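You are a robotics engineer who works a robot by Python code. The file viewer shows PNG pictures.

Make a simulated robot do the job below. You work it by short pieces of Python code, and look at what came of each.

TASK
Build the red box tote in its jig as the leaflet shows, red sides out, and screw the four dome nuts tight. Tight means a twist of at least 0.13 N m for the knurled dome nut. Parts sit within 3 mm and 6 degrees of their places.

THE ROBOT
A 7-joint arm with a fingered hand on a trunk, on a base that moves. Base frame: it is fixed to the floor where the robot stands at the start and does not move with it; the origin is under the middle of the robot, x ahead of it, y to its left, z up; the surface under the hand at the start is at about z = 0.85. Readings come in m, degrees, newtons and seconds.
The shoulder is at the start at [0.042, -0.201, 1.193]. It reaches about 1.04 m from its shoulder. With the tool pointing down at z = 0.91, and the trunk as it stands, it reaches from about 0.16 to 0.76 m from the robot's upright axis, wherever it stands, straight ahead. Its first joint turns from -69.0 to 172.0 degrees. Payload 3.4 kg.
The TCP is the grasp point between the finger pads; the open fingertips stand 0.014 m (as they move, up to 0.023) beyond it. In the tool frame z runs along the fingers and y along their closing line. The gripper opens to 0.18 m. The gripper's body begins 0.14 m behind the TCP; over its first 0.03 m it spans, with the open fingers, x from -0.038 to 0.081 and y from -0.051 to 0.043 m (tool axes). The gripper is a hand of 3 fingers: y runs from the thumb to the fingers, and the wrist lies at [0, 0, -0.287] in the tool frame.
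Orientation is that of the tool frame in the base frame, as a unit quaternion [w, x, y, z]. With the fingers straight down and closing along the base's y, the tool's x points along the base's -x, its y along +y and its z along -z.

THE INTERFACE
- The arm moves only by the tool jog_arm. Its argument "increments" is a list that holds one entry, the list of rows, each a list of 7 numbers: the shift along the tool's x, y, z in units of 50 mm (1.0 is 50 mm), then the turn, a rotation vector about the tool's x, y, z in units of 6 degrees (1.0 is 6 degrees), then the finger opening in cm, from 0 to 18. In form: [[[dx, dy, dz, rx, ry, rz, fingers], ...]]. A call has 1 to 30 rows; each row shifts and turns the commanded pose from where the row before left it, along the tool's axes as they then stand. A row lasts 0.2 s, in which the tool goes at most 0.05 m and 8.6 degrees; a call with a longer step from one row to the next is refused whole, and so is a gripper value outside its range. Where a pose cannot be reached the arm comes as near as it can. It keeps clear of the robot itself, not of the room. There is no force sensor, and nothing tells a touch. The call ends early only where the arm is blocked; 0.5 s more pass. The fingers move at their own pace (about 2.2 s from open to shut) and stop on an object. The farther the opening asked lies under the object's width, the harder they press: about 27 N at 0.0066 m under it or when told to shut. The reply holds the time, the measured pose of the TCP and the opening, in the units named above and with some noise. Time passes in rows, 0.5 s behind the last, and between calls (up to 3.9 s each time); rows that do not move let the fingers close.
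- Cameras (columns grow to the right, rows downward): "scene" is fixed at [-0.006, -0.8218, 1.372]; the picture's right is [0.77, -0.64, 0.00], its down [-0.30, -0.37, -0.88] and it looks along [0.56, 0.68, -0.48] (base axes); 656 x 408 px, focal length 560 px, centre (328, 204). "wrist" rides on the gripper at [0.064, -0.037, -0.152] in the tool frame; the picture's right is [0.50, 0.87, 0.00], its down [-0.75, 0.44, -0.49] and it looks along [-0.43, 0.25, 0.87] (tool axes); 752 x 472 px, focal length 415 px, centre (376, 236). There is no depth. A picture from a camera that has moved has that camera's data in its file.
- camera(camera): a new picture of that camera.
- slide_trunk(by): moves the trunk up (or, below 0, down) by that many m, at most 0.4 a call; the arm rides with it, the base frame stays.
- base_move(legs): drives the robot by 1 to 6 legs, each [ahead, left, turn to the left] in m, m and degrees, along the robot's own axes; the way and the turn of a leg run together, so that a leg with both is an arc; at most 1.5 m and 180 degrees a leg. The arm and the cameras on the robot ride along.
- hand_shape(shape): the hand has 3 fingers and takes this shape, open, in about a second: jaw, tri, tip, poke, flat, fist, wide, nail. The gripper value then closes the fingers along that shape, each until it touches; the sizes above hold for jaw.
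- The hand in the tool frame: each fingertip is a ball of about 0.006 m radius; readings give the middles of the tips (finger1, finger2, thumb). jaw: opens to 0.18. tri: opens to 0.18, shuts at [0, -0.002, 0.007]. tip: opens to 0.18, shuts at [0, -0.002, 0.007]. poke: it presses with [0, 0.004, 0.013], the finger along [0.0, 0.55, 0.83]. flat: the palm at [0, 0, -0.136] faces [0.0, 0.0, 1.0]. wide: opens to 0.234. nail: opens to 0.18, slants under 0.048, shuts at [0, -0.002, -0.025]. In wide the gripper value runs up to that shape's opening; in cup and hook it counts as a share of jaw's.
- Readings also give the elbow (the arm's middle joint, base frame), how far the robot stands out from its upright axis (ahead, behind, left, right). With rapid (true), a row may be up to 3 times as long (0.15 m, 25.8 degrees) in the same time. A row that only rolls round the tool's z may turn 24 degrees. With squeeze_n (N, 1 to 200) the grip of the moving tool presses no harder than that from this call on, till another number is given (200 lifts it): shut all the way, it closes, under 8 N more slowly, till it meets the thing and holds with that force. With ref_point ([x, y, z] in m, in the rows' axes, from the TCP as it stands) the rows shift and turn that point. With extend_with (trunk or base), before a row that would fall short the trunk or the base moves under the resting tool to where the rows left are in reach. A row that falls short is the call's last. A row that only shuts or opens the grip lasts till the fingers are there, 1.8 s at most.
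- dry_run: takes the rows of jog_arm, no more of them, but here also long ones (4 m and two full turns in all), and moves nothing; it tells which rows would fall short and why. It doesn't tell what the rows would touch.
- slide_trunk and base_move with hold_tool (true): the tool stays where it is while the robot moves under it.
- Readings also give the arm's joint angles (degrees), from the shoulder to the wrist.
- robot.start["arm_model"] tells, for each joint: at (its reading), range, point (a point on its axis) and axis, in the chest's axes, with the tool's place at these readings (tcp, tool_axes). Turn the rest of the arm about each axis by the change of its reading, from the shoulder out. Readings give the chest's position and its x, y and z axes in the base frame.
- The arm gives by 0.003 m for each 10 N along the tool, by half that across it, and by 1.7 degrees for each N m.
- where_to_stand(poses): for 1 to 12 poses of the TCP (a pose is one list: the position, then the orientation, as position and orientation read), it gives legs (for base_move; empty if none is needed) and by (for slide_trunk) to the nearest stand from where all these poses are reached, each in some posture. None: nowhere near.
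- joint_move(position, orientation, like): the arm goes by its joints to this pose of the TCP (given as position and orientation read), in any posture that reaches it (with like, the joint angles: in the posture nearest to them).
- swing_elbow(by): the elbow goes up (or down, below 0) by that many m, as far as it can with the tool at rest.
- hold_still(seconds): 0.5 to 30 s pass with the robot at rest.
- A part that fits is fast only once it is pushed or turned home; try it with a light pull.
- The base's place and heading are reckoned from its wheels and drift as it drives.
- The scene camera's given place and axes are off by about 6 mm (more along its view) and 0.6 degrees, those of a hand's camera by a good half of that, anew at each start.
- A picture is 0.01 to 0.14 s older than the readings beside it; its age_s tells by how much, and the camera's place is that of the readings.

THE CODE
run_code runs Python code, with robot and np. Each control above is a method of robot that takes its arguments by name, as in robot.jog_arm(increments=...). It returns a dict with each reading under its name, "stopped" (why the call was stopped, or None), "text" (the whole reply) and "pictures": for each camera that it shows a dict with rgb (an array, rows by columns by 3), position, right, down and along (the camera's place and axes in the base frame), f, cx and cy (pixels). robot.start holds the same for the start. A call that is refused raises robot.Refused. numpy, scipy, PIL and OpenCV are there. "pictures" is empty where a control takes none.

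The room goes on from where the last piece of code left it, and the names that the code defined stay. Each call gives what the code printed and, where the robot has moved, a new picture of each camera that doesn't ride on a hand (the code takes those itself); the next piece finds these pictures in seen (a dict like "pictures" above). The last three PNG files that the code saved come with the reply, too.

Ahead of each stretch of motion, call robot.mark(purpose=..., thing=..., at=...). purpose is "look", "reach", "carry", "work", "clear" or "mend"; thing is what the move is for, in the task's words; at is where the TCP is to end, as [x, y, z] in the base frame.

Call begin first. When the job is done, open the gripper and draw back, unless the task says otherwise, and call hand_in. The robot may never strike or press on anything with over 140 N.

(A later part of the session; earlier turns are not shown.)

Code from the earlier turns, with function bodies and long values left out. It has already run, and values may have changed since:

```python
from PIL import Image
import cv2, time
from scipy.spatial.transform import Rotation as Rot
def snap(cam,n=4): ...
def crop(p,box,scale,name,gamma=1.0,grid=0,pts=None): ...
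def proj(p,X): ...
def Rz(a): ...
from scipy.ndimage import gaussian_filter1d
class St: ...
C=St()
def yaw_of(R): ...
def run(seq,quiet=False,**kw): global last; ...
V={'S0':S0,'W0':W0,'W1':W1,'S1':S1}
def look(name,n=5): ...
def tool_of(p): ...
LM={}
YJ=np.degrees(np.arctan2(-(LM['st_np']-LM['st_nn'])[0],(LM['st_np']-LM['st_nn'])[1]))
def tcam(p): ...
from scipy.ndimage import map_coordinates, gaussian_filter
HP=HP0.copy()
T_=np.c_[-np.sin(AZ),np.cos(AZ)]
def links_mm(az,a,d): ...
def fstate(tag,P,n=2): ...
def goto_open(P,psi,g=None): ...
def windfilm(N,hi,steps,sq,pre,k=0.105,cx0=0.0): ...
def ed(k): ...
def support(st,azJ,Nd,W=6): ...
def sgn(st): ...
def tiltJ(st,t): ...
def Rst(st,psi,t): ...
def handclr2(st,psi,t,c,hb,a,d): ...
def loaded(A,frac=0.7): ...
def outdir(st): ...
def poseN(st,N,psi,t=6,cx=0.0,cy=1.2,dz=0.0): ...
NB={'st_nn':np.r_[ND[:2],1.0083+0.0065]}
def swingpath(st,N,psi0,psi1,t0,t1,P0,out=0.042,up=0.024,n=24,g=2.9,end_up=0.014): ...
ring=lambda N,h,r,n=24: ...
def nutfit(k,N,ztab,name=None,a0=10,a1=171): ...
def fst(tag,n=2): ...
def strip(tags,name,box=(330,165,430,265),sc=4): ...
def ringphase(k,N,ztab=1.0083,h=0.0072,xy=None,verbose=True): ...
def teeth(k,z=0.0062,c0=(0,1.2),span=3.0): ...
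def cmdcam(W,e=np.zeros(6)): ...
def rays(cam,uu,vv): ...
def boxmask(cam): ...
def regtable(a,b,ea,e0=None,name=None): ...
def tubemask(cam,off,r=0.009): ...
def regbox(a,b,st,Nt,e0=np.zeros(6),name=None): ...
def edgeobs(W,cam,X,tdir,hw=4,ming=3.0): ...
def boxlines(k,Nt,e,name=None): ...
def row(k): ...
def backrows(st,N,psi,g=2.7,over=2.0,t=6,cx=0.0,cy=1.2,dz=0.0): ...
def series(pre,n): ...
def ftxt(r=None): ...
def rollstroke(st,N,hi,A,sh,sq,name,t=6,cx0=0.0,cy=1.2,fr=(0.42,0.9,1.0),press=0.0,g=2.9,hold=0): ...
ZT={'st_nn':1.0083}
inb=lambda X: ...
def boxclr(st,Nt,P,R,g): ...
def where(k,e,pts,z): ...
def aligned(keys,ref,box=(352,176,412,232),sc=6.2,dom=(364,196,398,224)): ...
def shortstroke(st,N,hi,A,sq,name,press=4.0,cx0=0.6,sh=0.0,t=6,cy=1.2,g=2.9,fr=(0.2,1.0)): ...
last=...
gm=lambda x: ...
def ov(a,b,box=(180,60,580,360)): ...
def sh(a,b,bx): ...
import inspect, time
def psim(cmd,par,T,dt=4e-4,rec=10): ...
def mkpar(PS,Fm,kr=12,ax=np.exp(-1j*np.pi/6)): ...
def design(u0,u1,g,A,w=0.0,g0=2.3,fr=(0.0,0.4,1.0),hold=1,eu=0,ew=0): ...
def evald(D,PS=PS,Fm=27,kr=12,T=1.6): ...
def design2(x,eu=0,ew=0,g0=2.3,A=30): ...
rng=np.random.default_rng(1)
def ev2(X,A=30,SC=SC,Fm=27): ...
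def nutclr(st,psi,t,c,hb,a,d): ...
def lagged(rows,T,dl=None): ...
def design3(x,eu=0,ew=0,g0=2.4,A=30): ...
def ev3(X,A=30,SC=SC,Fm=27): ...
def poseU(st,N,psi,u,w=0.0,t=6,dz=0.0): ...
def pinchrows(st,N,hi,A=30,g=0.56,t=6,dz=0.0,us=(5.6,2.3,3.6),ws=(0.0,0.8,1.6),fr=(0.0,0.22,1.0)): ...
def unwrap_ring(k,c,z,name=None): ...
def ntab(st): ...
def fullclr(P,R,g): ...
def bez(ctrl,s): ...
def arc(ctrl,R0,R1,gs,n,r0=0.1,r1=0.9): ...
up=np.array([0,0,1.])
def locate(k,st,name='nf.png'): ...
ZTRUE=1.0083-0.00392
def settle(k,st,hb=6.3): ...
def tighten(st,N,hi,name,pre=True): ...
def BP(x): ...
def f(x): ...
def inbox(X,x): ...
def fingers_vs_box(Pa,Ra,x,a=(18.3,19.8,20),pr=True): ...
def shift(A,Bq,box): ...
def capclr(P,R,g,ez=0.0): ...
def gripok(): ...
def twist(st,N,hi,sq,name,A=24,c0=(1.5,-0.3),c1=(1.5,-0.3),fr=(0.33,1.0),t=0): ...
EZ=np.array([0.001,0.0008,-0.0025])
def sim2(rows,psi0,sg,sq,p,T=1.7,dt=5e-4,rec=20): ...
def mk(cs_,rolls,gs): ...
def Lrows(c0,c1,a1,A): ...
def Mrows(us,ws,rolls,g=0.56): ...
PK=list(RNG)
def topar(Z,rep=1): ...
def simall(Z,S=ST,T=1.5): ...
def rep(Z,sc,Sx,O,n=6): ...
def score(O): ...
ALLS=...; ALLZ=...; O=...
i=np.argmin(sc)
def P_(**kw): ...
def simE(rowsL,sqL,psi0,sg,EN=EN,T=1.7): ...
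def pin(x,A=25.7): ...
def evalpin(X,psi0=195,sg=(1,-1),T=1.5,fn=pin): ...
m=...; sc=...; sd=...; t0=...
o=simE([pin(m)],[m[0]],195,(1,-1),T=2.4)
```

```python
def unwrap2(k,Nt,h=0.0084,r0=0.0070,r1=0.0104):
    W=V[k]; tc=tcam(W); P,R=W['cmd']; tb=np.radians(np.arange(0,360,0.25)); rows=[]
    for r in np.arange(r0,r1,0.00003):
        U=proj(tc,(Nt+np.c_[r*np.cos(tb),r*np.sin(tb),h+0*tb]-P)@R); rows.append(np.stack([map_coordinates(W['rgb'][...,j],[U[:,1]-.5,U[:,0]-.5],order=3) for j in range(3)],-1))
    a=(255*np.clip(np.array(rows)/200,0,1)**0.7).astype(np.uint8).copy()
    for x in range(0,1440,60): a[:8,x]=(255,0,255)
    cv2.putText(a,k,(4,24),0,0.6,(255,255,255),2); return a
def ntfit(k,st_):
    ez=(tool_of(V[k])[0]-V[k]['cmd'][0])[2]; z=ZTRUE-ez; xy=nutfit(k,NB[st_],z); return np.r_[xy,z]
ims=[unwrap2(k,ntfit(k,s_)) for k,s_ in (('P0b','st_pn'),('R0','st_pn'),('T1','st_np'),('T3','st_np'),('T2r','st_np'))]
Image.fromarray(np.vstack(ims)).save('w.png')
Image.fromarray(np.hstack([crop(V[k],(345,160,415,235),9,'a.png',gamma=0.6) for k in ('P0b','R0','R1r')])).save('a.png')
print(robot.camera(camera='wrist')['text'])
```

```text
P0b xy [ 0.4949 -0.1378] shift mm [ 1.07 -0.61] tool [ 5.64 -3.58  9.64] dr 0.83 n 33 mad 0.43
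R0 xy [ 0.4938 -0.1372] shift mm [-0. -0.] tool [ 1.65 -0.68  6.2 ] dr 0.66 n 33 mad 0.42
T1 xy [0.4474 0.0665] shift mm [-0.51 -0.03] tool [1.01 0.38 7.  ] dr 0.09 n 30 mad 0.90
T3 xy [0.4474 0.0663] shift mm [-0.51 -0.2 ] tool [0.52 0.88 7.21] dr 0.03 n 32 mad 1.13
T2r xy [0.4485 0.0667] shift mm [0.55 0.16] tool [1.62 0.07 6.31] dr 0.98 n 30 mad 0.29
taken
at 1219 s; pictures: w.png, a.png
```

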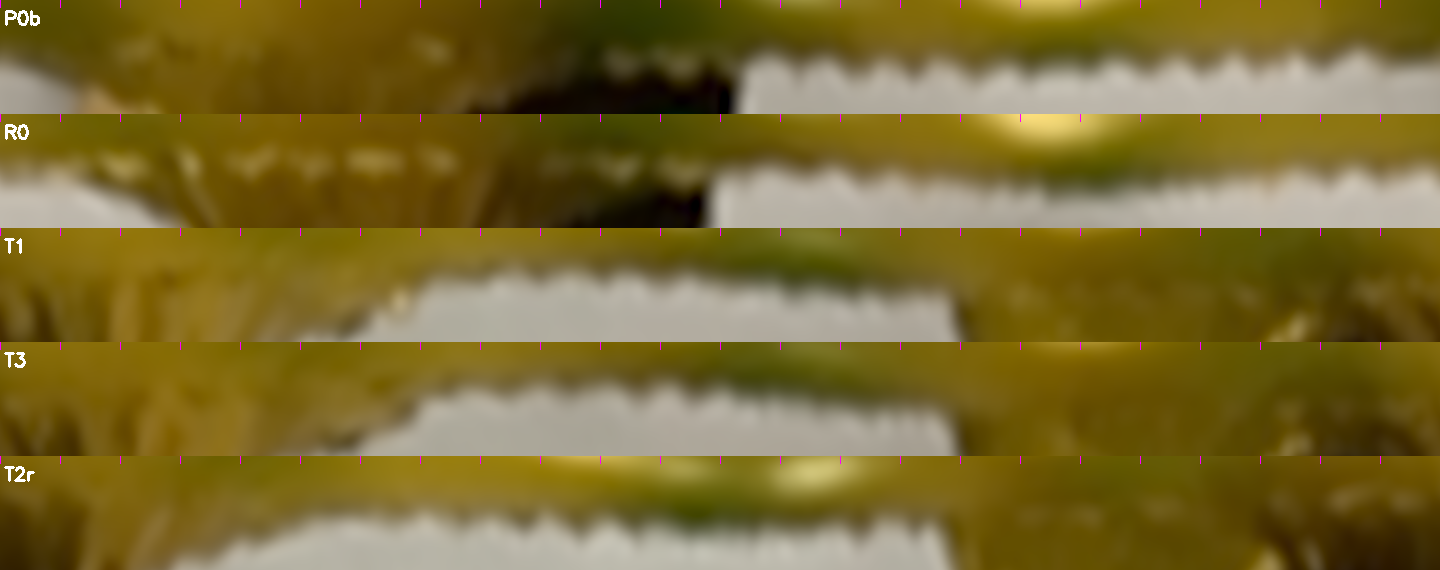

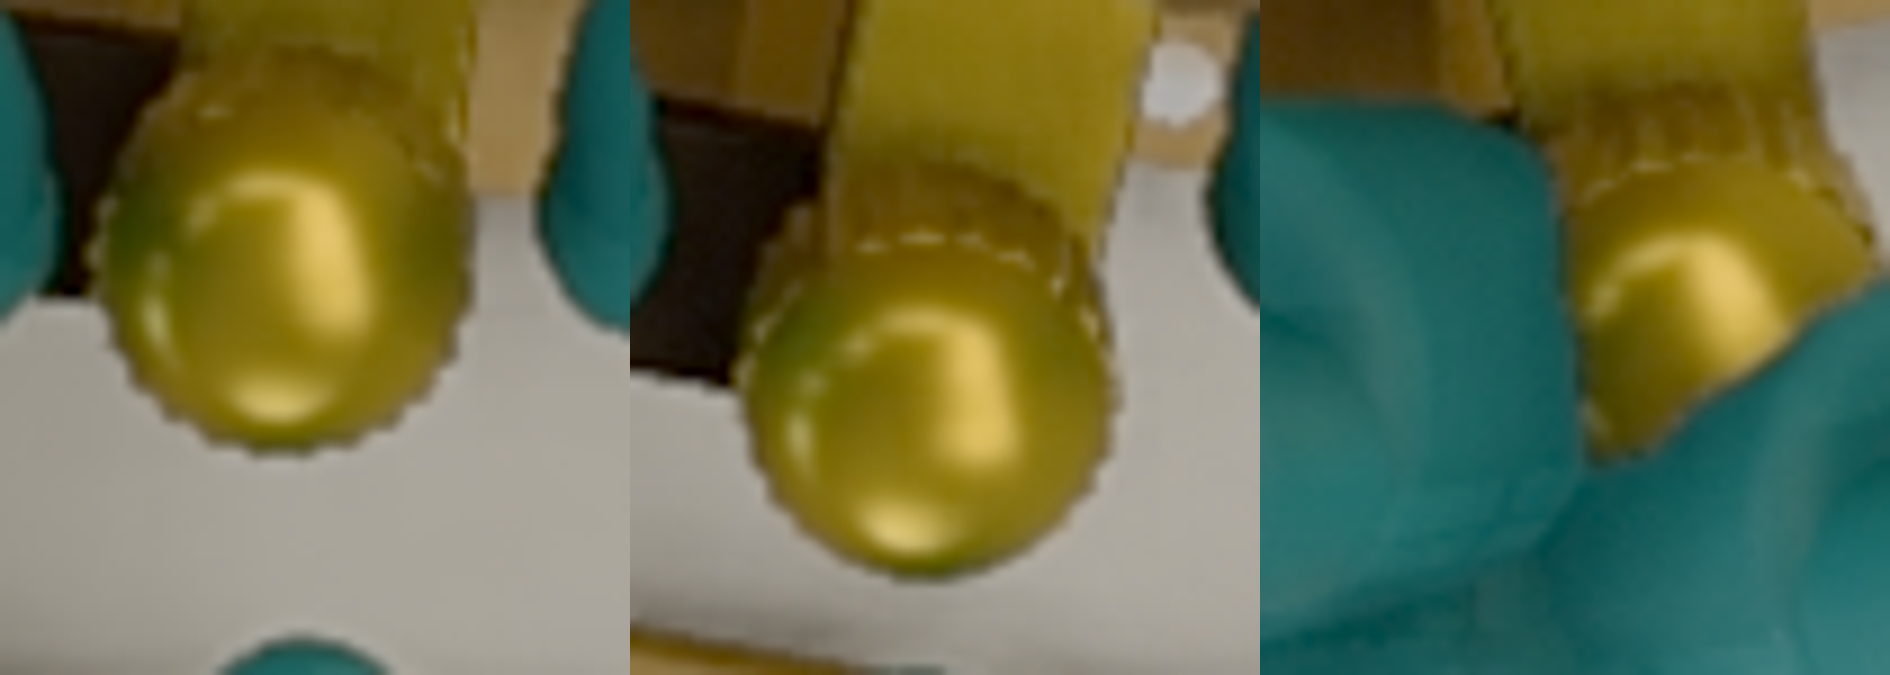

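```python
def sim3(rows,psi0,sg,sq,p,T=1.7,dt=5e-4,rec=20):
    """rows (n,m,5): cx,cy,roll,g,press mm. out: torque,|xb|,a(3),d(2),c(2),Fz,bx,by"""
    n=len(rows); tt=np.arange(0,T+0.03,0.01); m=rows.shape[1]; x=np.clip(tt/0.2,0,m-1-1e-9); i=x.astype(int); f=(x-i)[None,:,None]
    rows=rows.copy(); hh=-(rows[...,0]+1j*rows[...,1])*np.exp(1j*np.radians(rows[...,2])); rows[...,0]=hh.real; rows[...,1]=hh.imag
    X=gaussian_filter1d(rows[:,i]*(1-f)+rows[:,i+1]*f,6,axis=1,mode='nearest').astype(np.float32); AL=np.radians(X[...,2]); H=X[...,0]+1j*X[...,1]; G=X[...,3]; ZP=X[...,4]
    e0=np.exp(1j*np.radians([30,150,270]))[None].astype(np.complex64); g=lambda k:p[k][:,None].astype(np.float32)
    mu,v0,k0,kr,ct,lev,ta,tl=[g(k) for k in('mu','v0','k0','kr','ct','lev','ta','tl')]; Fq=(sq*p['fs'])[:,None].astype(np.float32); soft=np.array([1,1,0],np.float32)[None]; W=p['W']; nt=g('nt'); tr=g('tr')
    exj=np.exp(1j*np.radians(psi0+190))*sg[:,0]; eyj=np.exp(1j*np.radians(psi0+100))*sg[:,1]
    s=np.ones((n,3),np.float32)*(6.5+5*G[:,:1]); a=s.copy(); d=0*a; dl=0*a; ft=0*a; F=np.zeros((n,1),np.float32); xb=np.zeros(n,np.complex64); vb=xb.copy(); xa=xb.copy(); tch=a<0; Bp=None; out=[]; zs=np.zeros(n); Fz=zs.copy()
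    for k in range(int(T/dt)):
        x=k*dt/0.01; i=int(x); f=x-i; h=H[:,i]*(1-f)+H[:,i+1]*f; al=AL[:,i]*(1-f)+AL[:,i+1]*f; e=e0*np.exp(1j*al)[:,None]; rel=(h+xa-xb)[:,None]+(a+1j*d)*e
        if Bp is None: Bp=rel; alp=al
        R=np.abs(rel); nn=rel/R; N=np.maximum(0,0.6*(14.6-R))+np.maximum(0,40*(12.9-R)); vs=((rel-Bp)*np.conj(nn)).imag-5.0*(al-alp)[:,None]; Bp=rel; alp=al; SN=N.sum(1)+1e-3
        lim=N*np.sqrt(np.maximum(mu**2-((Fz/SN)**2)[:,None],0)); ft=np.clip((ft+40*vs)/(1+40*dt*v0/np.maximum(N,1e-3)),-lim,lim); Fn=(-N+1j*ft)*nn; loc=-Fn*np.conj(e)
        tch|=N>0.6; s=np.where(tch,s+(a-s)*dt/ta,np.maximum(s-41*dt,6.5+5*G[:,i:i+1])); on=tch.sum(1,keepdims=True)>=nt
        F=np.minimum(F+on*Fq*dt/tr,Fq); Fi=F*tch+kr*(a-s); dl+=(d-dl)*dt/tl
        a=a+dt*(loc.real-Fi)/np.maximum(ct,0.04); d=d+soft*dt*(loc.imag-k0*(d-dl)+Fi/lev*d)/ct; a=np.clip(a,-12,30); d=np.clip(d,-18,18)
        Ft=Fn.sum(1); xa=xa+dt*(-Ft-6.7*xa)/0.5; bx=(xb*np.conj(exj)).real; by=(xb*np.conj(eyj)).real
        z=0.62*np.maximum(bx-0.6,0)+1.38*np.maximum(by-0.6,0)+ZP[:,i]; Fz=np.clip(p['kz']*(z-zs),-2,0.7*p['mu']*SN); zs=np.maximum(zs+dt*p['v0']*Fz/SN,z-Fz/p['kz'])
        fr=(W*0.33*np.clip(bx/0.6,-1,1)+0.62*Fz*np.clip(bx/0.6,0,1))*exj+(W*0.71*np.clip(by/0.6,-1,1)+1.38*Fz*np.clip(by/0.6,0,1))*eyj
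        vb=(vb+dt*(Ft-fr)/(W*5e-5))/(1+dt*0.02/(W*5e-5)); xb=xb+dt*vb
        if k%rec==0: c=(xb-h-xa)*np.exp(-1j*al); out.append(np.c_[ft.sum(1)*7.7e-3,np.abs(xb),a,d[:,:2],c.real,c.imag,Fz,bx,by,zs])
    return np.array(out)
def simF(rowsL,sqL,psi0,sg,EN=None,T=1.5):
    EN=ENB if EN is None else EN; n=len(rowsL); m=len(EN); p={k:np.tile([e[k] for e in EN],n).astype(float) for k in PK}
    o=sim3(np.repeat(np.array(rowsL),m,0),np.full(n*m,psi0*1.0),np.tile(np.array(sg,float),(n*m,1)),np.repeat(np.array(sqL,float),m),p,T=T); return o.reshape(len(o),n,m,-1)
ENB=[P_(kz=2.6),P_(ta=0.4,fs=0.85,kz=2.6),P_(v0=25,k0=1.15,W=5,kz=2.6),P_(mu=0.6,v0=8,k0=1.5,ta=0.8,kz=2.2),P_(v0=8,ta=10,fs=1.15,W=5,kz=2),P_(mu=0.28,v0=5,k0=1.8,lev=40,kz=2)]
def pin3(x,A=(25.7,51.4)):
    r=[[x[1],x[2],0,2.2,0]]+[[x[1],x[2],0,0,0]]*3+[[x[3],x[4],A[0],0,x[7]],[x[5],x[6],A[1],0,x[8]]]
    return np.array(r+[r[-1]]*2,float)
print('T2',gaussian_filter1d(simF([pin3([12,.9,1,1,.8,1.2,.5,0,0],(8,24))],[12],168,(1,-1))[...,0],4,axis=0).max(0).round(3),'E',gaussian_filter1d(simF([pin3([12,0,.8,0,.8,0,.8,0,0],(15,34))],[12],134,(1,1))[...,0],4,axis=0).max(0).round(3))
m=np.array([13,1,0.5,4,0,1,-5,3,5.]); sd=np.array([3,1.5,1.5,2,2,2.5,2.5,1.5,1.5]); t0=time.time()
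for it in range(12):
    X=m+sd*rng.standard_normal((70,9)); X[0]=m; X[:,0]=np.clip(X[:,0],1.5,27); X[:,7:]=np.clip(X[:,7:],0,7)
    o=simF([pin3(x) for x in X],X[:,0],195,(1,-1),T=1.7); pk=gaussian_filter1d(o[...,0],4,axis=0).max(0); bx=o[:150,...,1].max(0); cc=np.hypot(o[165,...,7],o[165,...,8]); am=o[165,...,2:5].min(-1)
    sc=np.minimum(pk[:,:5],0.24).mean(1)+0.7*pk[:,:5].min(1)-0.004*np.minimum(bx,12).mean(1)-0.012*np.clip(bx-4,0,8).mean(1)-0.015*np.clip(cc-7,0,6).mean(1)-0.008*np.clip(4-am,0,8).mean(1)-0.002*np.hypot(X[:,5]-X[:,3],X[:,6]-X[:,4]); b=np.argsort(-sc)[:10]
    if it%2: print(it,X[b[0]].round(1),'peak',pk[b[0]].round(2),'box',bx[b[0]].round(1),'%.3f'%sc[b[0]])
    m=X[b].mean(0); sd=0.55*sd+0.6*X[b].std(0)
print(m.round(2),sd.round(2),time.time()-t0)
o=simF([pin3(m)],[m[0]],195,(1,-1),T=2.4); print(o[60:180:10,0,0].round(2)); print(o[120,0].round(2)); print(o[170,0].round(1))
```

```text
T2 [[0.074 0.072 0.05  0.098 0.08  0.064]] E [[0.096 0.094 0.058 0.095 0.105 0.055]]
1 [11.1  2.3  0.7  4.2  1.1 -2.  -4.9  2.7  5.9] peak [0.23 0.22 0.16 0.16 0.23 0.07] box [4.3 4.1 3.6 1.6 5.7 1.7] 0.275
3 [12.8  1.2  1.2  3.6  0.6 -1.2 -6.7  1.   5.5] peak [0.23 0.22 0.17 0.17 0.22 0.08] box [2.4 2.2 1.8 1.3 3.6 0.6] 0.292
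5 [12.5  1.3  0.6  4.1  2.7 -0.2 -7.9  2.1  6.1] peak [0.23 0.23 0.17 0.17 0.23 0.07] box [1.5 1.4 1.3 0.7 2.6 0.8] 0.294
7 [13.   1.1  1.3  4.8  0.5 -0.7 -6.9  2.2  6.7] peak [0.23 0.23 0.18 0.17 0.23 0.08] box [1.9 1.9 1.5 0.8 3.  0.7] 0.299
9 [13.8  1.5  1.1  4.7  2.5 -0.9 -7.9  0.   7. ] peak [0.24 0.24 0.18 0.18 0.23 0.08] box [2.3 2.2 1.8 1.7 3.3 1.2] 0.305
11 [14.7  1.2  0.8  5.9 -1.3 -0.6 -6.5  0.   7. ] peak [0.23 0.23 0.18 0.18 0.21 0.09] box [2.5 2.5 2.1 1.6 3.4 0.8] 0.306
[13.39  1.35  1.05  5.16  0.66 -0.83 -6.85  0.15  6.82] [1.22 0.24 1.02 0.92 1.69 0.44 1.02 0.7  0.36] 50.73501682281494
[[  0.03   0.1   14.83  11.39  11.21  -0.6   -0.24   1.94   1.21   0.05   0.1   -0.01   0.  ]
 [  0.06   0.17  15.63  10.58  10.96  -2.3   -1.72   3.03   1.24   0.29  -0.16   0.06   0.  ]
 [  0.09   0.39  16.02   9.17  11.28  -4.98  -2.9    4.29   0.47   2.34  -0.05   0.39   0.03]
 [  0.18   1.22  14.98   7.26  13.31  -8.59  -2.47   4.96  -2.04   9.39   1.05   0.62   0.18]
 [  0.24   2.38  13.6    5.8   15.52 -11.24  -1.73   5.    -4.42  17.08   2.31   0.56   0.52]
 [  0.23   1.92  13.     6.08  16.14 -10.97  -1.61   4.33  -4.71  17.18   1.86   0.52   0.96]
 [  0.2    1.02  12.51   7.01  16.26  -9.71  -1.55   3.33  -4.41  14.61   0.88   0.53   1.38]
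 [  0.15   0.63  11.93   7.76  16.52  -8.64  -1.36   2.39  -4.36  13.14   0.38   0.5    1.77]
 [  0.11   0.51  11.37   8.3   16.78  -7.73  -1.18   1.58  -4.45  12.13   0.22   0.46   2.16]
 [  0.08   0.43  10.9    8.69  16.98  -6.9   -1.11   0.92  -4.56  11.17   0.09   0.43   2.53]
 [  0.06   0.4   10.5    8.92  17.14  -6.13  -1.13   0.39  -4.68  10.25  -0.03   0.4    2.88]
 [  0.05   0.43  10.16   9.07  17.25  -5.39  -1.25  -0.06  -4.77   9.39  -0.21   0.37   3.21]]
[[  0.2    1.02  12.51   7.01  16.26  -9.71  -1.55   3.33  -4.41  14.61   0.88   0.53   1.38]
 [  0.18   0.92  12.47   7.15  16.85  -8.75  -0.99   3.    -4.77  13.9    0.8    0.47   1.6 ]
 [  0.09   0.54  11.47   8.53  16.66  -7.9   -0.45   1.69  -4.36  11.63   0.2    0.51   2.35]
 [  0.07   0.34  10.8    8.81  17.25  -4.56  -0.81   0.62  -4.8   13.32   0.09   0.33   0.77]
 [  0.21   2.8   13.13   5.08  15.79 -12.24  -2.8    5.07  -4.79  15.35   2.7    0.74   0.64]
 [  0.03   0.47   8.04   7.13  18.2    2.12  -2.07   0.85  -5.81   7.61   0.36   0.3    3.02]]
[[ 0.   0.4 10.2  9.1 17.2 -5.4 -1.3 -0.1 -4.8  9.4 -0.2  0.4  3.2]
 [ 0.   0.2  9.6  8.6 18.3 -3.9 -0.7 -0.2 -5.7  8.1 -0.   0.2  3.7]
 [ 0.   1.2  9.   9.2 17.3 -2.6 -2.2 -1.4 -4.9  5.3 -1.2  0.4  4.8]
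 [ 0.   0.2  9.2  8.6 18.2 -1.9 -0.9 -0.4 -5.7 10.6 -0.1  0.2  2. ]
 [ 0.2  1.1 11.8  7.5 16.1 -9.4 -2.5  2.5 -4.1 11.5  0.5  1.   1.5]
 [ 0.   0.3  6.5  4.8 18.9  2.6 -4.2  0.1 -6.5  6.7  0.2  0.1  3.5]]
at 1219 s; pictures: none, as the robot has not moved
```

```python
def defclr(st,psi,t,c,hb,a,d):
    R=Rst(st,psi,t); P=np.r_[LM[st][:2],ZTRUE+hb/1000]-R@np.r_[c,7]/1000; o=[]; H=HP; sx_,sy_=sgn(st)
    for az,ai,di in zip((30,150,-90),a,d):
        e=np.array([np.cos(np.radians(az)),np.sin(np.radians(az)),0]); tt_=np.array([-e[1],e[0],0]); b0=e*ai+tt_*di+[0,0,7]; L=links_mm(az,ai,di)
        Q=P+np.vstack([b0+(L[0]-b0)*f for f in np.linspace(0,1,6)]+[L])@R.T/1000; rad=np.r_[6,[7]*5,[7.5]*len(L)]
        q=(Q-np.r_[LM[st][:2],ZTRUE])@Rz(YJ)*1000*[sx_,sy_,1]
        def box(lo,hi):
            dd=np.maximum(np.array(lo)-q,q-np.array(hi)); return (np.linalg.norm(np.maximum(dd,0),axis=1)+np.minimum(dd.max(1),0)-rad).min()
        o.append((min(box((-6.5,-6.5,-2.5),(6.5,45,0)),box((-7,-7,-140),(90,6.8,-2.5))),min(box((-7,29,0),(7,43,14)),(np.sqrt(((Q[:,None]-H[None])**2).sum(2)).min(1)*1000-rad).min()-5.3),q[0,2]))
    o=np.array(o).round(1); return 'frame',o[:,0],'handle',o[:,1],'h',o[:,2]
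for t in (6,9):
  for psi0 in (195,200,205):
    print(t,psi0,'start open',*defclr('st_np',psi0,t,(1.3,1),7.2,(21.5,)*3,(0,0,0)))
    print('     end',*defclr('st_np',psi0-51.4,t,(4.3,-4.7),6,(13,6,16),(-11,-1.6,0)))
    print('     slack',*defclr('st_np',psi0-51.4,t,(-0.5,-6),5,(10,9,18),(-2,-1,0)))
    print('     open',*defclr('st_np',psi0-51.4,t,(0,-3),6,(21.5,)*3,(0,0,0)))
```

```text
6 195 start open frame [5.3 4.5 8.7] handle [24.4  6.  42.9] h [8.8 7.4 4.9]
     end frame [2.3 1.6 1.6] handle [ 9.9 18.9 35. ] h [7.3 5.4 5.2]
     slack frame [0.3 0.6 0.1] handle [ 3.5 15.9 33.5] h [6.3 4.7 4.6]
     open frame [ 3.2 10.9  5.5] handle [ 0.6 23.4 39.6] h [8.3 4.6 5.4]
6 200 start open frame [5.2 3.6 8.4] handle [26.   3.7 42. ] h [8.7 7.6 4.9]
     end frame [2.5 1.4 1.6] handle [11.6 17.6 35.1] h [7.3 5.5 5.1]
     slack frame [0.4 0.2 0.4] handle [ 4.9 14.6 34. ] h [6.4 4.8 4.5]
     open frame [ 4.2 10.5  5.9] handle [ 3.  21.6 40.2] h [8.4 4.8 5.2]
6 205 start open frame [5.  2.9 8.2] handle [27.5  1.4 41.1] h [8.5 7.8 4.9]
     end frame [2.8 1.2 1.5] handle [13.5 16.3 35. ] h [7.2 5.7 5. ]
     slack frame [ 0.4 -0.1  0.6] handle [ 6.5 13.4 34.4] h [6.4 4.9 4.4]
     open frame [ 5.2 10.   6.3] handle [ 5.4 19.6 40.7] h [8.4 5.  5.1]
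9 195 start open frame [6.1 4.6 8.3] handle [24.4  6.3 42.8] h [9.6 7.6 3.8]
     end frame [2.8 1.4 1.3] handle [10.1 19.  35. ] h [7.9 5.2 4.8]
     slack frame [1.  0.5 0. ] handle [ 3.8 16.  33.5] h [7.  4.6 4.5]
     open frame [ 4.2 10.6  5.4] handle [ 0.8 23.3 39.5] h [9.4 3.9 5.1]
9 200 start open frame [5.9 3.8 7.9] handle [26.   4.  41.9] h [9.4 7.9 3.7]
     end frame [3.  1.2 1.2] handle [12.4 17.7 35. ] h [7.9 5.3 4.7]
     slack frame [1.  0.2 0.2] handle [ 5.6 14.7 34. ] h [7.  4.7 4.3]
     open frame [ 5.1 10.3  5.7] handle [ 3.1 21.5 40.2] h [9.5 4.2 4.8]
9 205 start open frame [5.7 3.2 7.7] handle [27.6  1.7 41. ] h [9.2 8.2 3.7]
     end frame [3.2 1.  1.1] handle [14.1 16.4 35. ] h [7.8 5.5 4.6]
     slack frame [ 1.1 -0.1  0.4] handle [ 7.  13.5 34.3] h [7.1 4.9 4.2]
     open frame [6.1 9.8 6.1] handle [ 5.4 19.6 40.7] h [9.6 4.5 4.6]
at 1219 s; pictures: none, as the robot has not moved
```

```python
st='st_np'; NB[st]=np.array([0.4480,0.0666,ZT[st]+0.0068]); N=NB[st].copy()
Pe,Re=poseN(st,N,198,3,1.3,1.0); P0_,R0_=C.P.copy(),C.R.copy(); rvv=Rot.from_matrix(R0_.T@Re).as_rotvec()
seq=[(P0_+(Pe-P0_)*f,R0_@Rot.from_rotvec(rvv*f).as_matrix(),3.0) for f in (0.3,0.72,0.96,1.0)]
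robot.mark(purpose='reach',thing='dome nut',at=[float(x) for x in Pe])
run(seq,quiet=True,rapid=True); look('U0',6); print(ftxt(),((tool_of(V['U0'])[0]-C.P)*1000).round(1))
Nt=ntfit('U0',st); nutfit('U0',N,Nt[2],name='nf.png'); print(Nt)
Image.fromarray(np.vstack([unwrap2('T3',np.array([0.4480,0.0666,ZT[st]])),unwrap2('U0',Nt)])).save('w.png')
```

```text
t1220.4 a [20.3 21.8 21.3] d [-0.7 -0.5 -0.1] z [7.1 6.6 6.7] gap 30.5 [ 0.9  0.2 -3.1]
U0 xy [0.4463 0.0656] shift mm [-1.7 -1. ] tool [-0.63  1.42  7.16] dr -1.30 n 26 mad 0.21
U0 xy [0.4463 0.0656] shift mm [-1.7 -1. ] tool [-0.63  1.42  7.16] dr -1.30 n 26 mad 0.21
[0.4463 0.0656 1.0075]
at 1220 s; pictures: scene, nf.png, w.png
```

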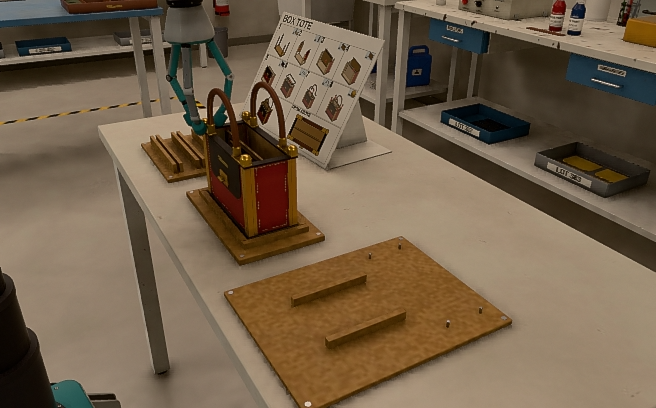

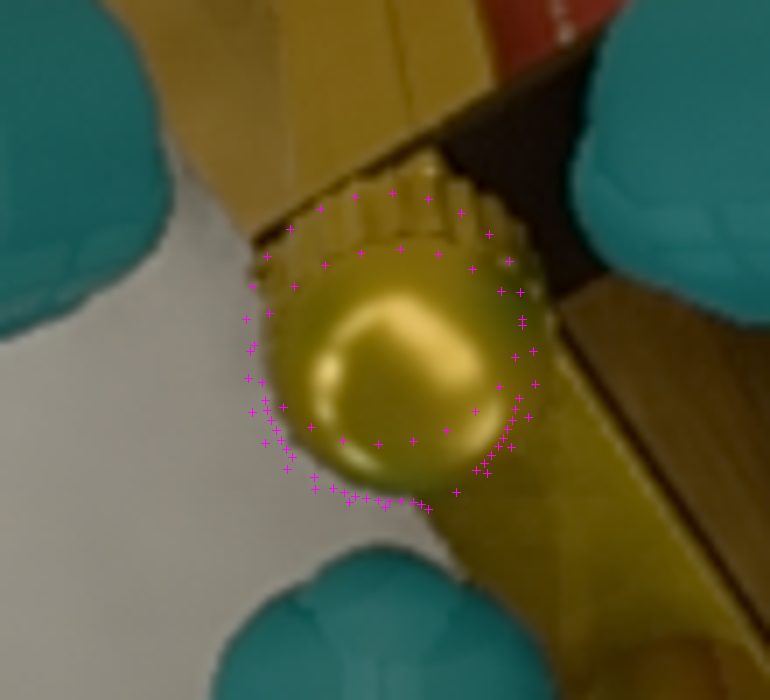

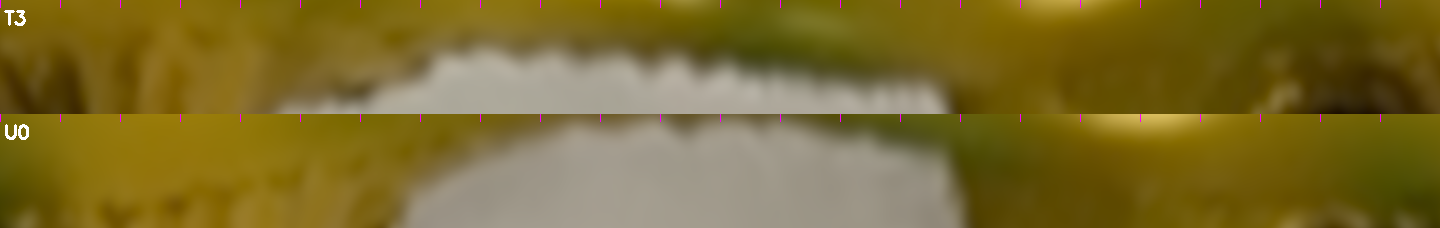

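```python
Xn=C.P+C.R@np.array([0.95,1.4,7.0])/1000; NB[st][:2]=Xn[:2]; N=NB[st].copy()
def power(st,N,hi,sq,name,c1=(4.6,1.0),c2=(-0.5,-6.2),press=(1.0,6.0),A=(25.5,51.0),t=3):
    seq=[(C.P.copy(),C.R.copy(),0)]+[poseN(st,N,hi-a_,t,c[0],c[1],dz=-p_)+(0,) for a_,c,p_ in zip(A,(c1,c2),press)]
    robot.mark(purpose='work',thing='dome nut',at=[float(x) for x in seq[-1][0]])
    t0_=last['clock']; run(seq,quiet=True,rapid=True,squeeze_n=sq); look(name+'g',1); print(ftxt(),'dt %.1f'%(last['clock']-t0_),'give tool',(C.R.T@(tool_of(V[name+'g'])[0]-C.P-(tool_of(V[REF])[0]-V[REF]['cmd'][0]))*1000).round(1))
    ft=np.array(last['fingertips'])*1000; A_=np.c_[2*ft[:,:2],np.ones(3)]; s=np.linalg.solve(A_,(ft[:,:2]**2).sum(1)); Rc=np.sqrt(s[2]+s[0]**2+s[1]**2); print('circle',s[:2].round(1),'R %.1f'%Rc)
    ok=10<Rc<15 and np.hypot(*s[:2])<9.5 and (ft[:,:2]*T_).sum(1).max()<6
    if ok:
        run([poseN(st,N,hi-A[1],t,0.3,-2.5,dz=-1.5)+(3.0,),poseN(st,N,hi-A[1],t,1.0,0.3)+(3.0,),poseN(st,N,hi-A[1],t,1.0,0.5)+(3.0,)],quiet=True); look(name+'r',5); print(ftxt())
    else: print('grip is off: not opening'); look(name+'r',2)
    Image.fromarray(np.hstack([crop(V[k],(300,110,460,270),5,'w.png',gamma=0.7) for k in(name+'g',name+'r')])).save('w.png'); return ok
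REF='U0'; ok=power(st,N,198,13,'U1')
```

```text
t1222.7 a [-4.   0.5  4.4] d [-10.4   2.9   0.3] z [0.2 2.1 3. ] gap 9.3 dt 2.3 give tool [-3.1 -6.8 -4.4]
circle [-6.9 -9.4] R 8.7
grip is off: not opening
at 1223 s; pictures: scene, w.png
```

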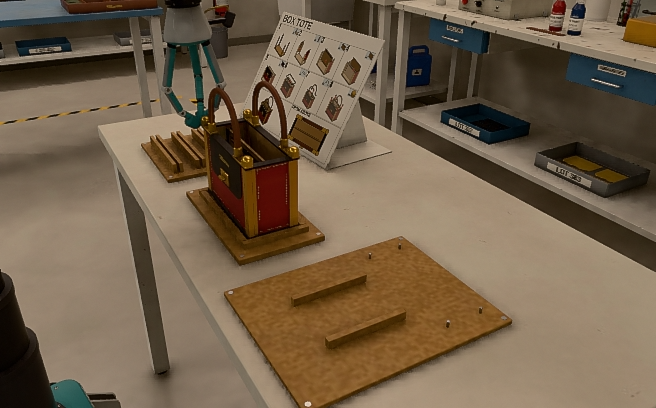

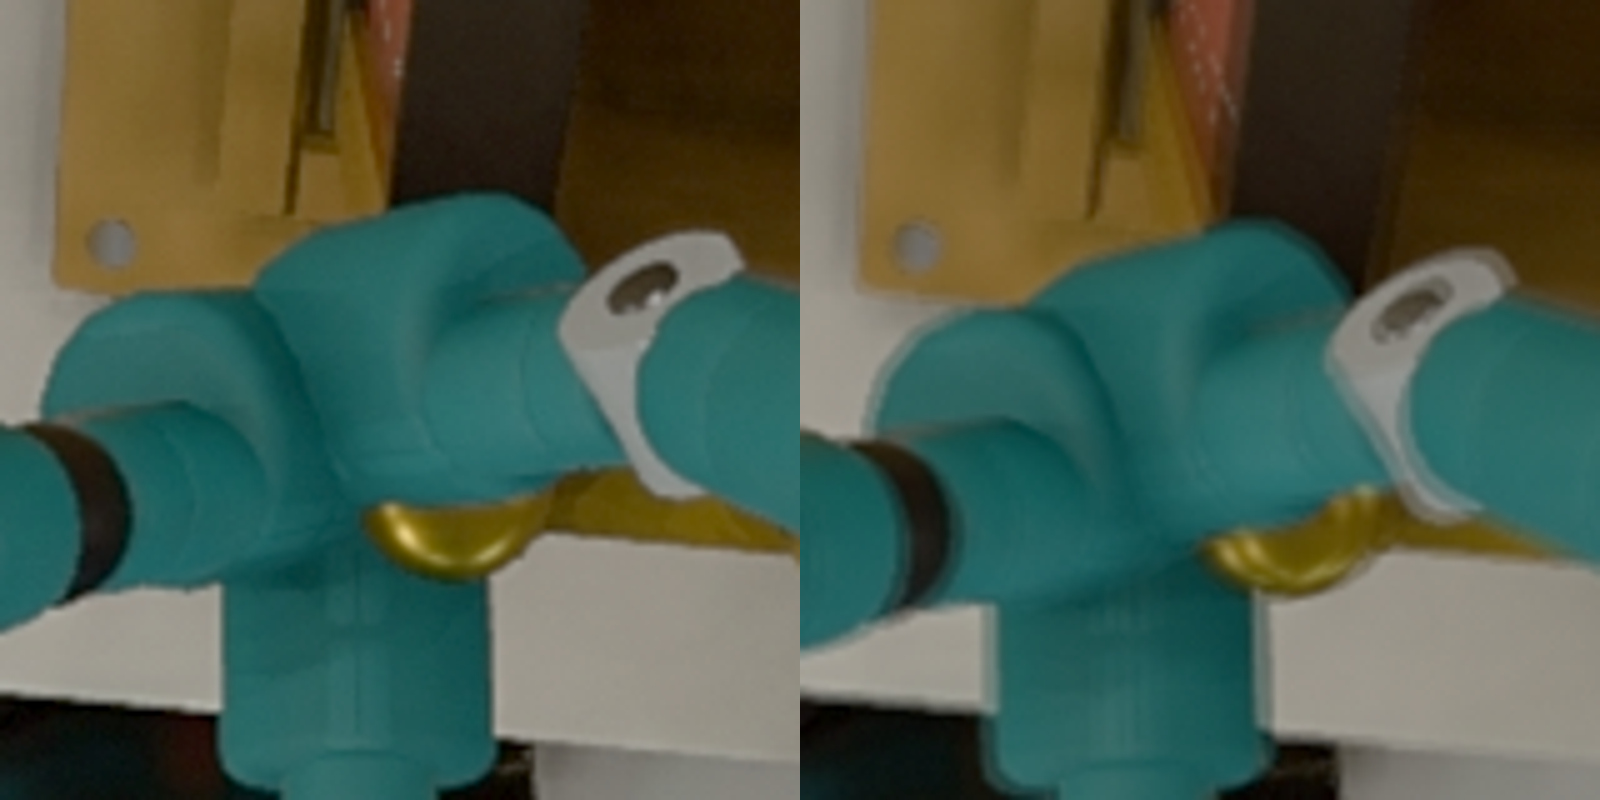

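```python
print(last['text']); print(C.P.round(4),yaw_of(C.R)%360)
look('U2',4); V['S_U2']=snap('scene',6); Pw,Rw=tool_of(V['U2']); print('actual-cmd world',((Pw-C.P)*1000).round(1),'tool',(C.R.T@(Pw-C.P)*1000).round(1),'rot',np.degrees(Rot.from_matrix(C.R.T@Rw).as_rotvec()).round(2))
Image.fromarray((255*np.clip(V['U2']['rgb']/230,0,1)**0.7).astype(np.uint8)).resize((1504,944),Image.LANCZOS).save('w.png')
Image.fromarray(np.hstack([crop(V[k],(170,70,320,265),5,'s.png',gamma=0.7,grid=10) for k in ('S_Q1','S_U2')])).save('s.png')
```

```text
clock: 1222.7
position: [0.4466, 0.0682, 1.0166]
orientation: [0.015, 0.96, -0.28, 0.025]
finger_gap: 0.0093
shape: jaw
fingertips: [[0.0017, -0.011, 0.0002], [-0.0019, -0.0022, 0.0021], [0.0003, -0.0044, 0.003]]
joint angles: [93.3, 43.0, -94.8, 113.2, -92.3, 87.9, 12.7]
elbow: [0.3419, -0.2636, 1.3299]
joints allow a turn about the tool's z of: [160.0, -180.0]
trunk travel left (down, up): [-0.423, 0.12]
robot x, y, heading: [0.0182, 0.1759, -0.0]
stands out: [0.526, 0.27, 0.264, 0.51]
chest position: [0.0263, 0.1773, 1.3171]
chest axes: [[0.9999, -0.0026, -0.0111], [0.0026, 1.0, -0.0003], [0.0111, 0.0003, 0.9999]]
[0.4446 0.0609 1.0153] 146.97263850316597
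actual-cmd world [-0.8  9.8  0.5] tool [-6.  -7.8 -0.9] rot [ 0.39 -0.14 -0.35]
at 1224 s; pictures: w.png, s.png
```

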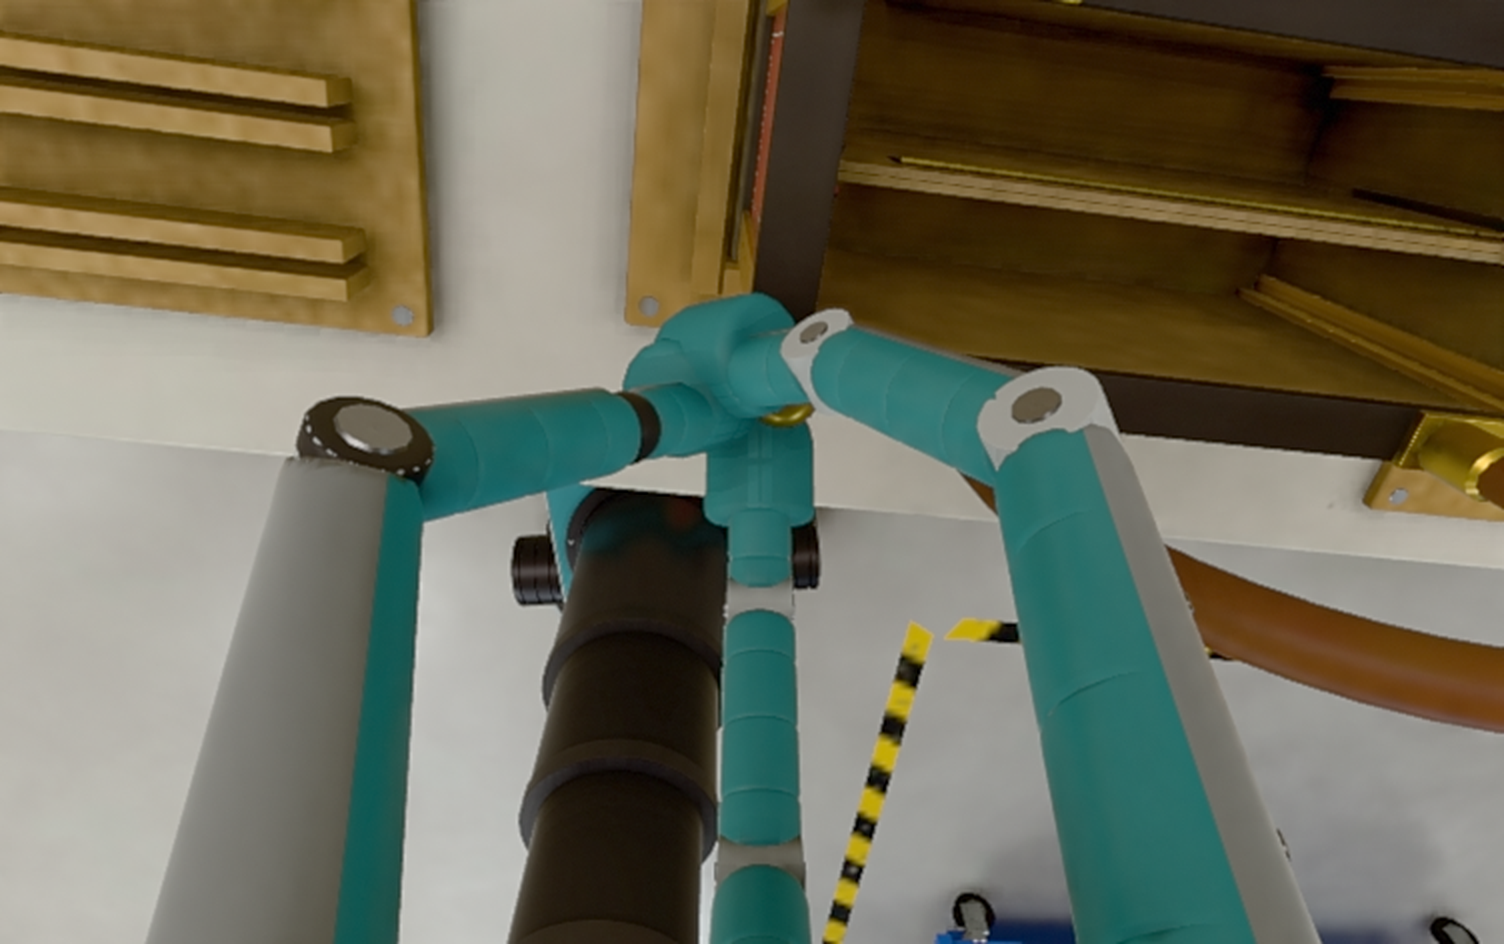

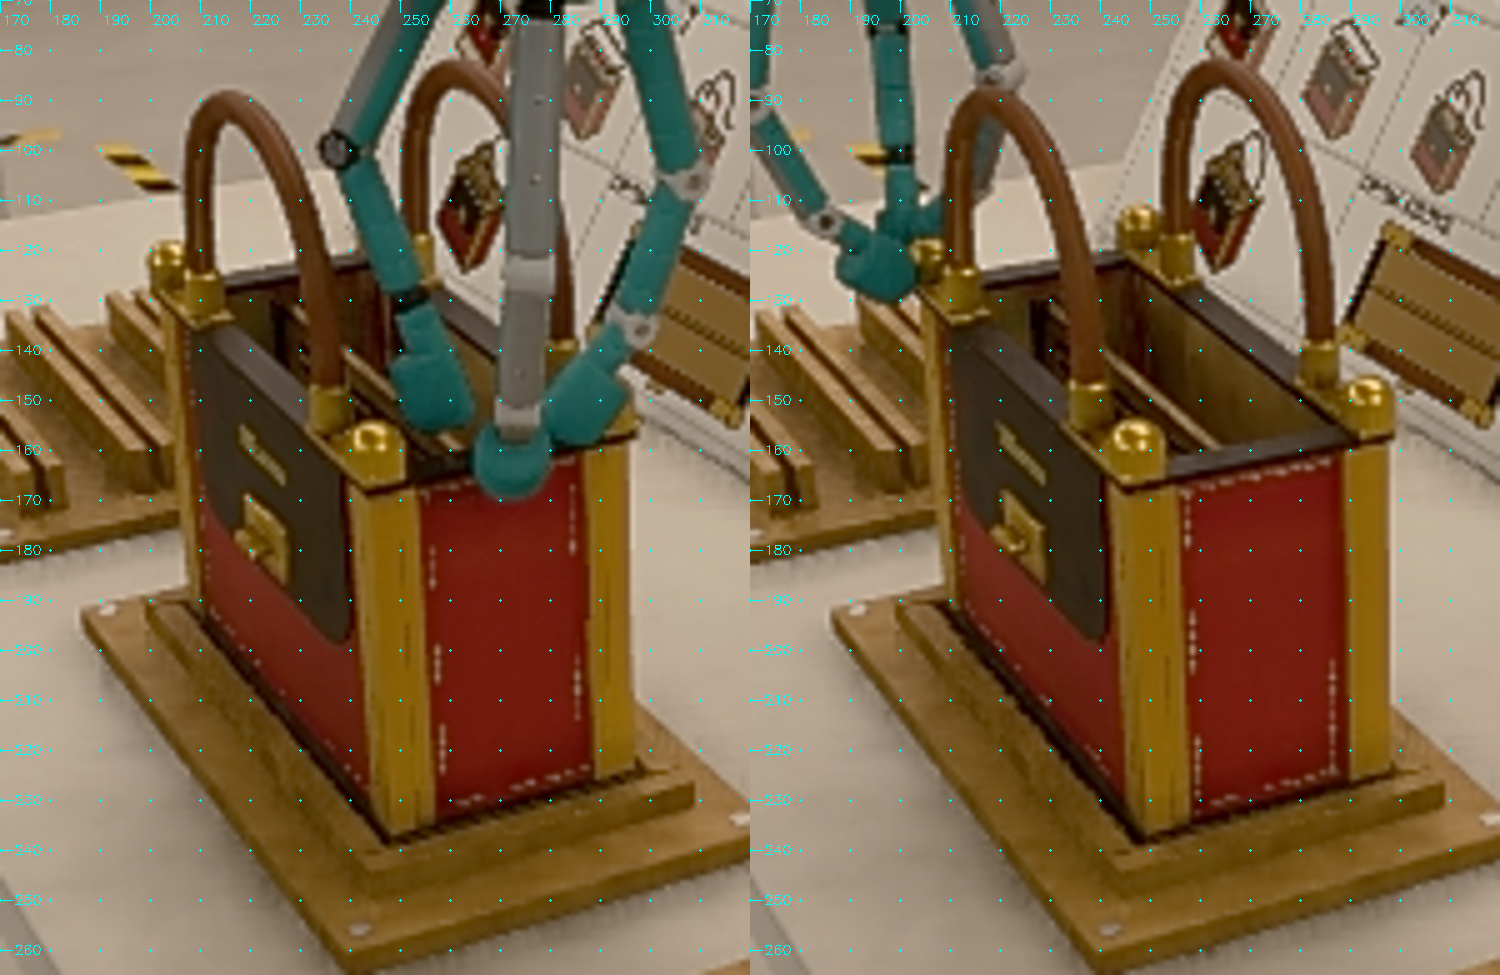

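```python
for k in ('T2g','T2r','U0'): print(k,V[k]['read']['chest position'],V[k]['read']['chest axes'][1])
dv=np.array([np.cos(np.radians(78)),np.sin(np.radians(78)),0]); A0=C.P.copy(); R0=C.R.copy()
Ph,Rh=poseN(st,N,170,3,1.3,1.0,dz=20)
seq=[(A0+dv*a_/1000+up*z_/1000,R0,0) for a_,z_ in ((4,0),(9,0.5),(14,2),(19,5),(24,11),(27,20),(27,29))]
A1=seq[-1][0]; seq+=[(A1+(Ph-A1)*f+up*0.004*np.sin(np.pi*f),Rst(st,147+23*f,3),3.0) for f in (0.12,0.4,0.72,0.93,1.0)]
print([capclr(P+EZ,R,g)[:3].tolist() for P,R,g in seq[4:]])
robot.mark(purpose='mend',thing='dome nut',at=[float(x) for x in Ph])
run(seq,quiet=True); look('U3',6); V['S_U3']=snap('scene',6); print(ftxt(),((tool_of(V['U3'])[0]-C.P)*1000).round(1),last['chest position'])
Nt=ntfit('U3',st)
Image.fromarray(np.hstack([crop(V[k],b_,10,'w.png',gamma=0.6) for k,b_ in (('T0',(342,148,408,214)),('U3',(342,152,408,218)),('T3',(345,168,411,234)))])).save('w.png')
crop(V['S_U3'],(170,70,320,265),5,'s.png',gamma=0.7,grid=10);
```

```text
T2g [0.0254, 0.1732, 1.3174] [0.0028, 1.0, 0.0034]
T2r [0.0253, 0.1728, 1.3174] [0.0028, 1.0, 0.0036]
U0 [0.0249, 0.172, 1.3163] [0.0028, 1.0, 0.0038]
[[8.4, -0.4, 23.1], [17.8, 7.7, 27.1], [26.2, 14.5, 29.2], [27.3, 14.6, 25.6], [28.9, 16.6, 25.3], [25.0, 16.4, 23.1], [21.7, 15.2, 21.3], [20.4, 14.8, 20.8]]
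t1227.2 a [21.3 20.7 20.6] d [-0.4  0.4  0.2] z [6.5 6.8 6.8] gap 29.9 [ 0.  -0.1 -2.4] [0.0258, 0.1719, 1.3168]
U3 xy [0.4471 0.0659] shift mm [-0.73 -0.22] tool [-0.15  0.57 27.82] dr -1.02 n 29 mad 0.89
at 1227 s; pictures: scene, w.png, s.png
```

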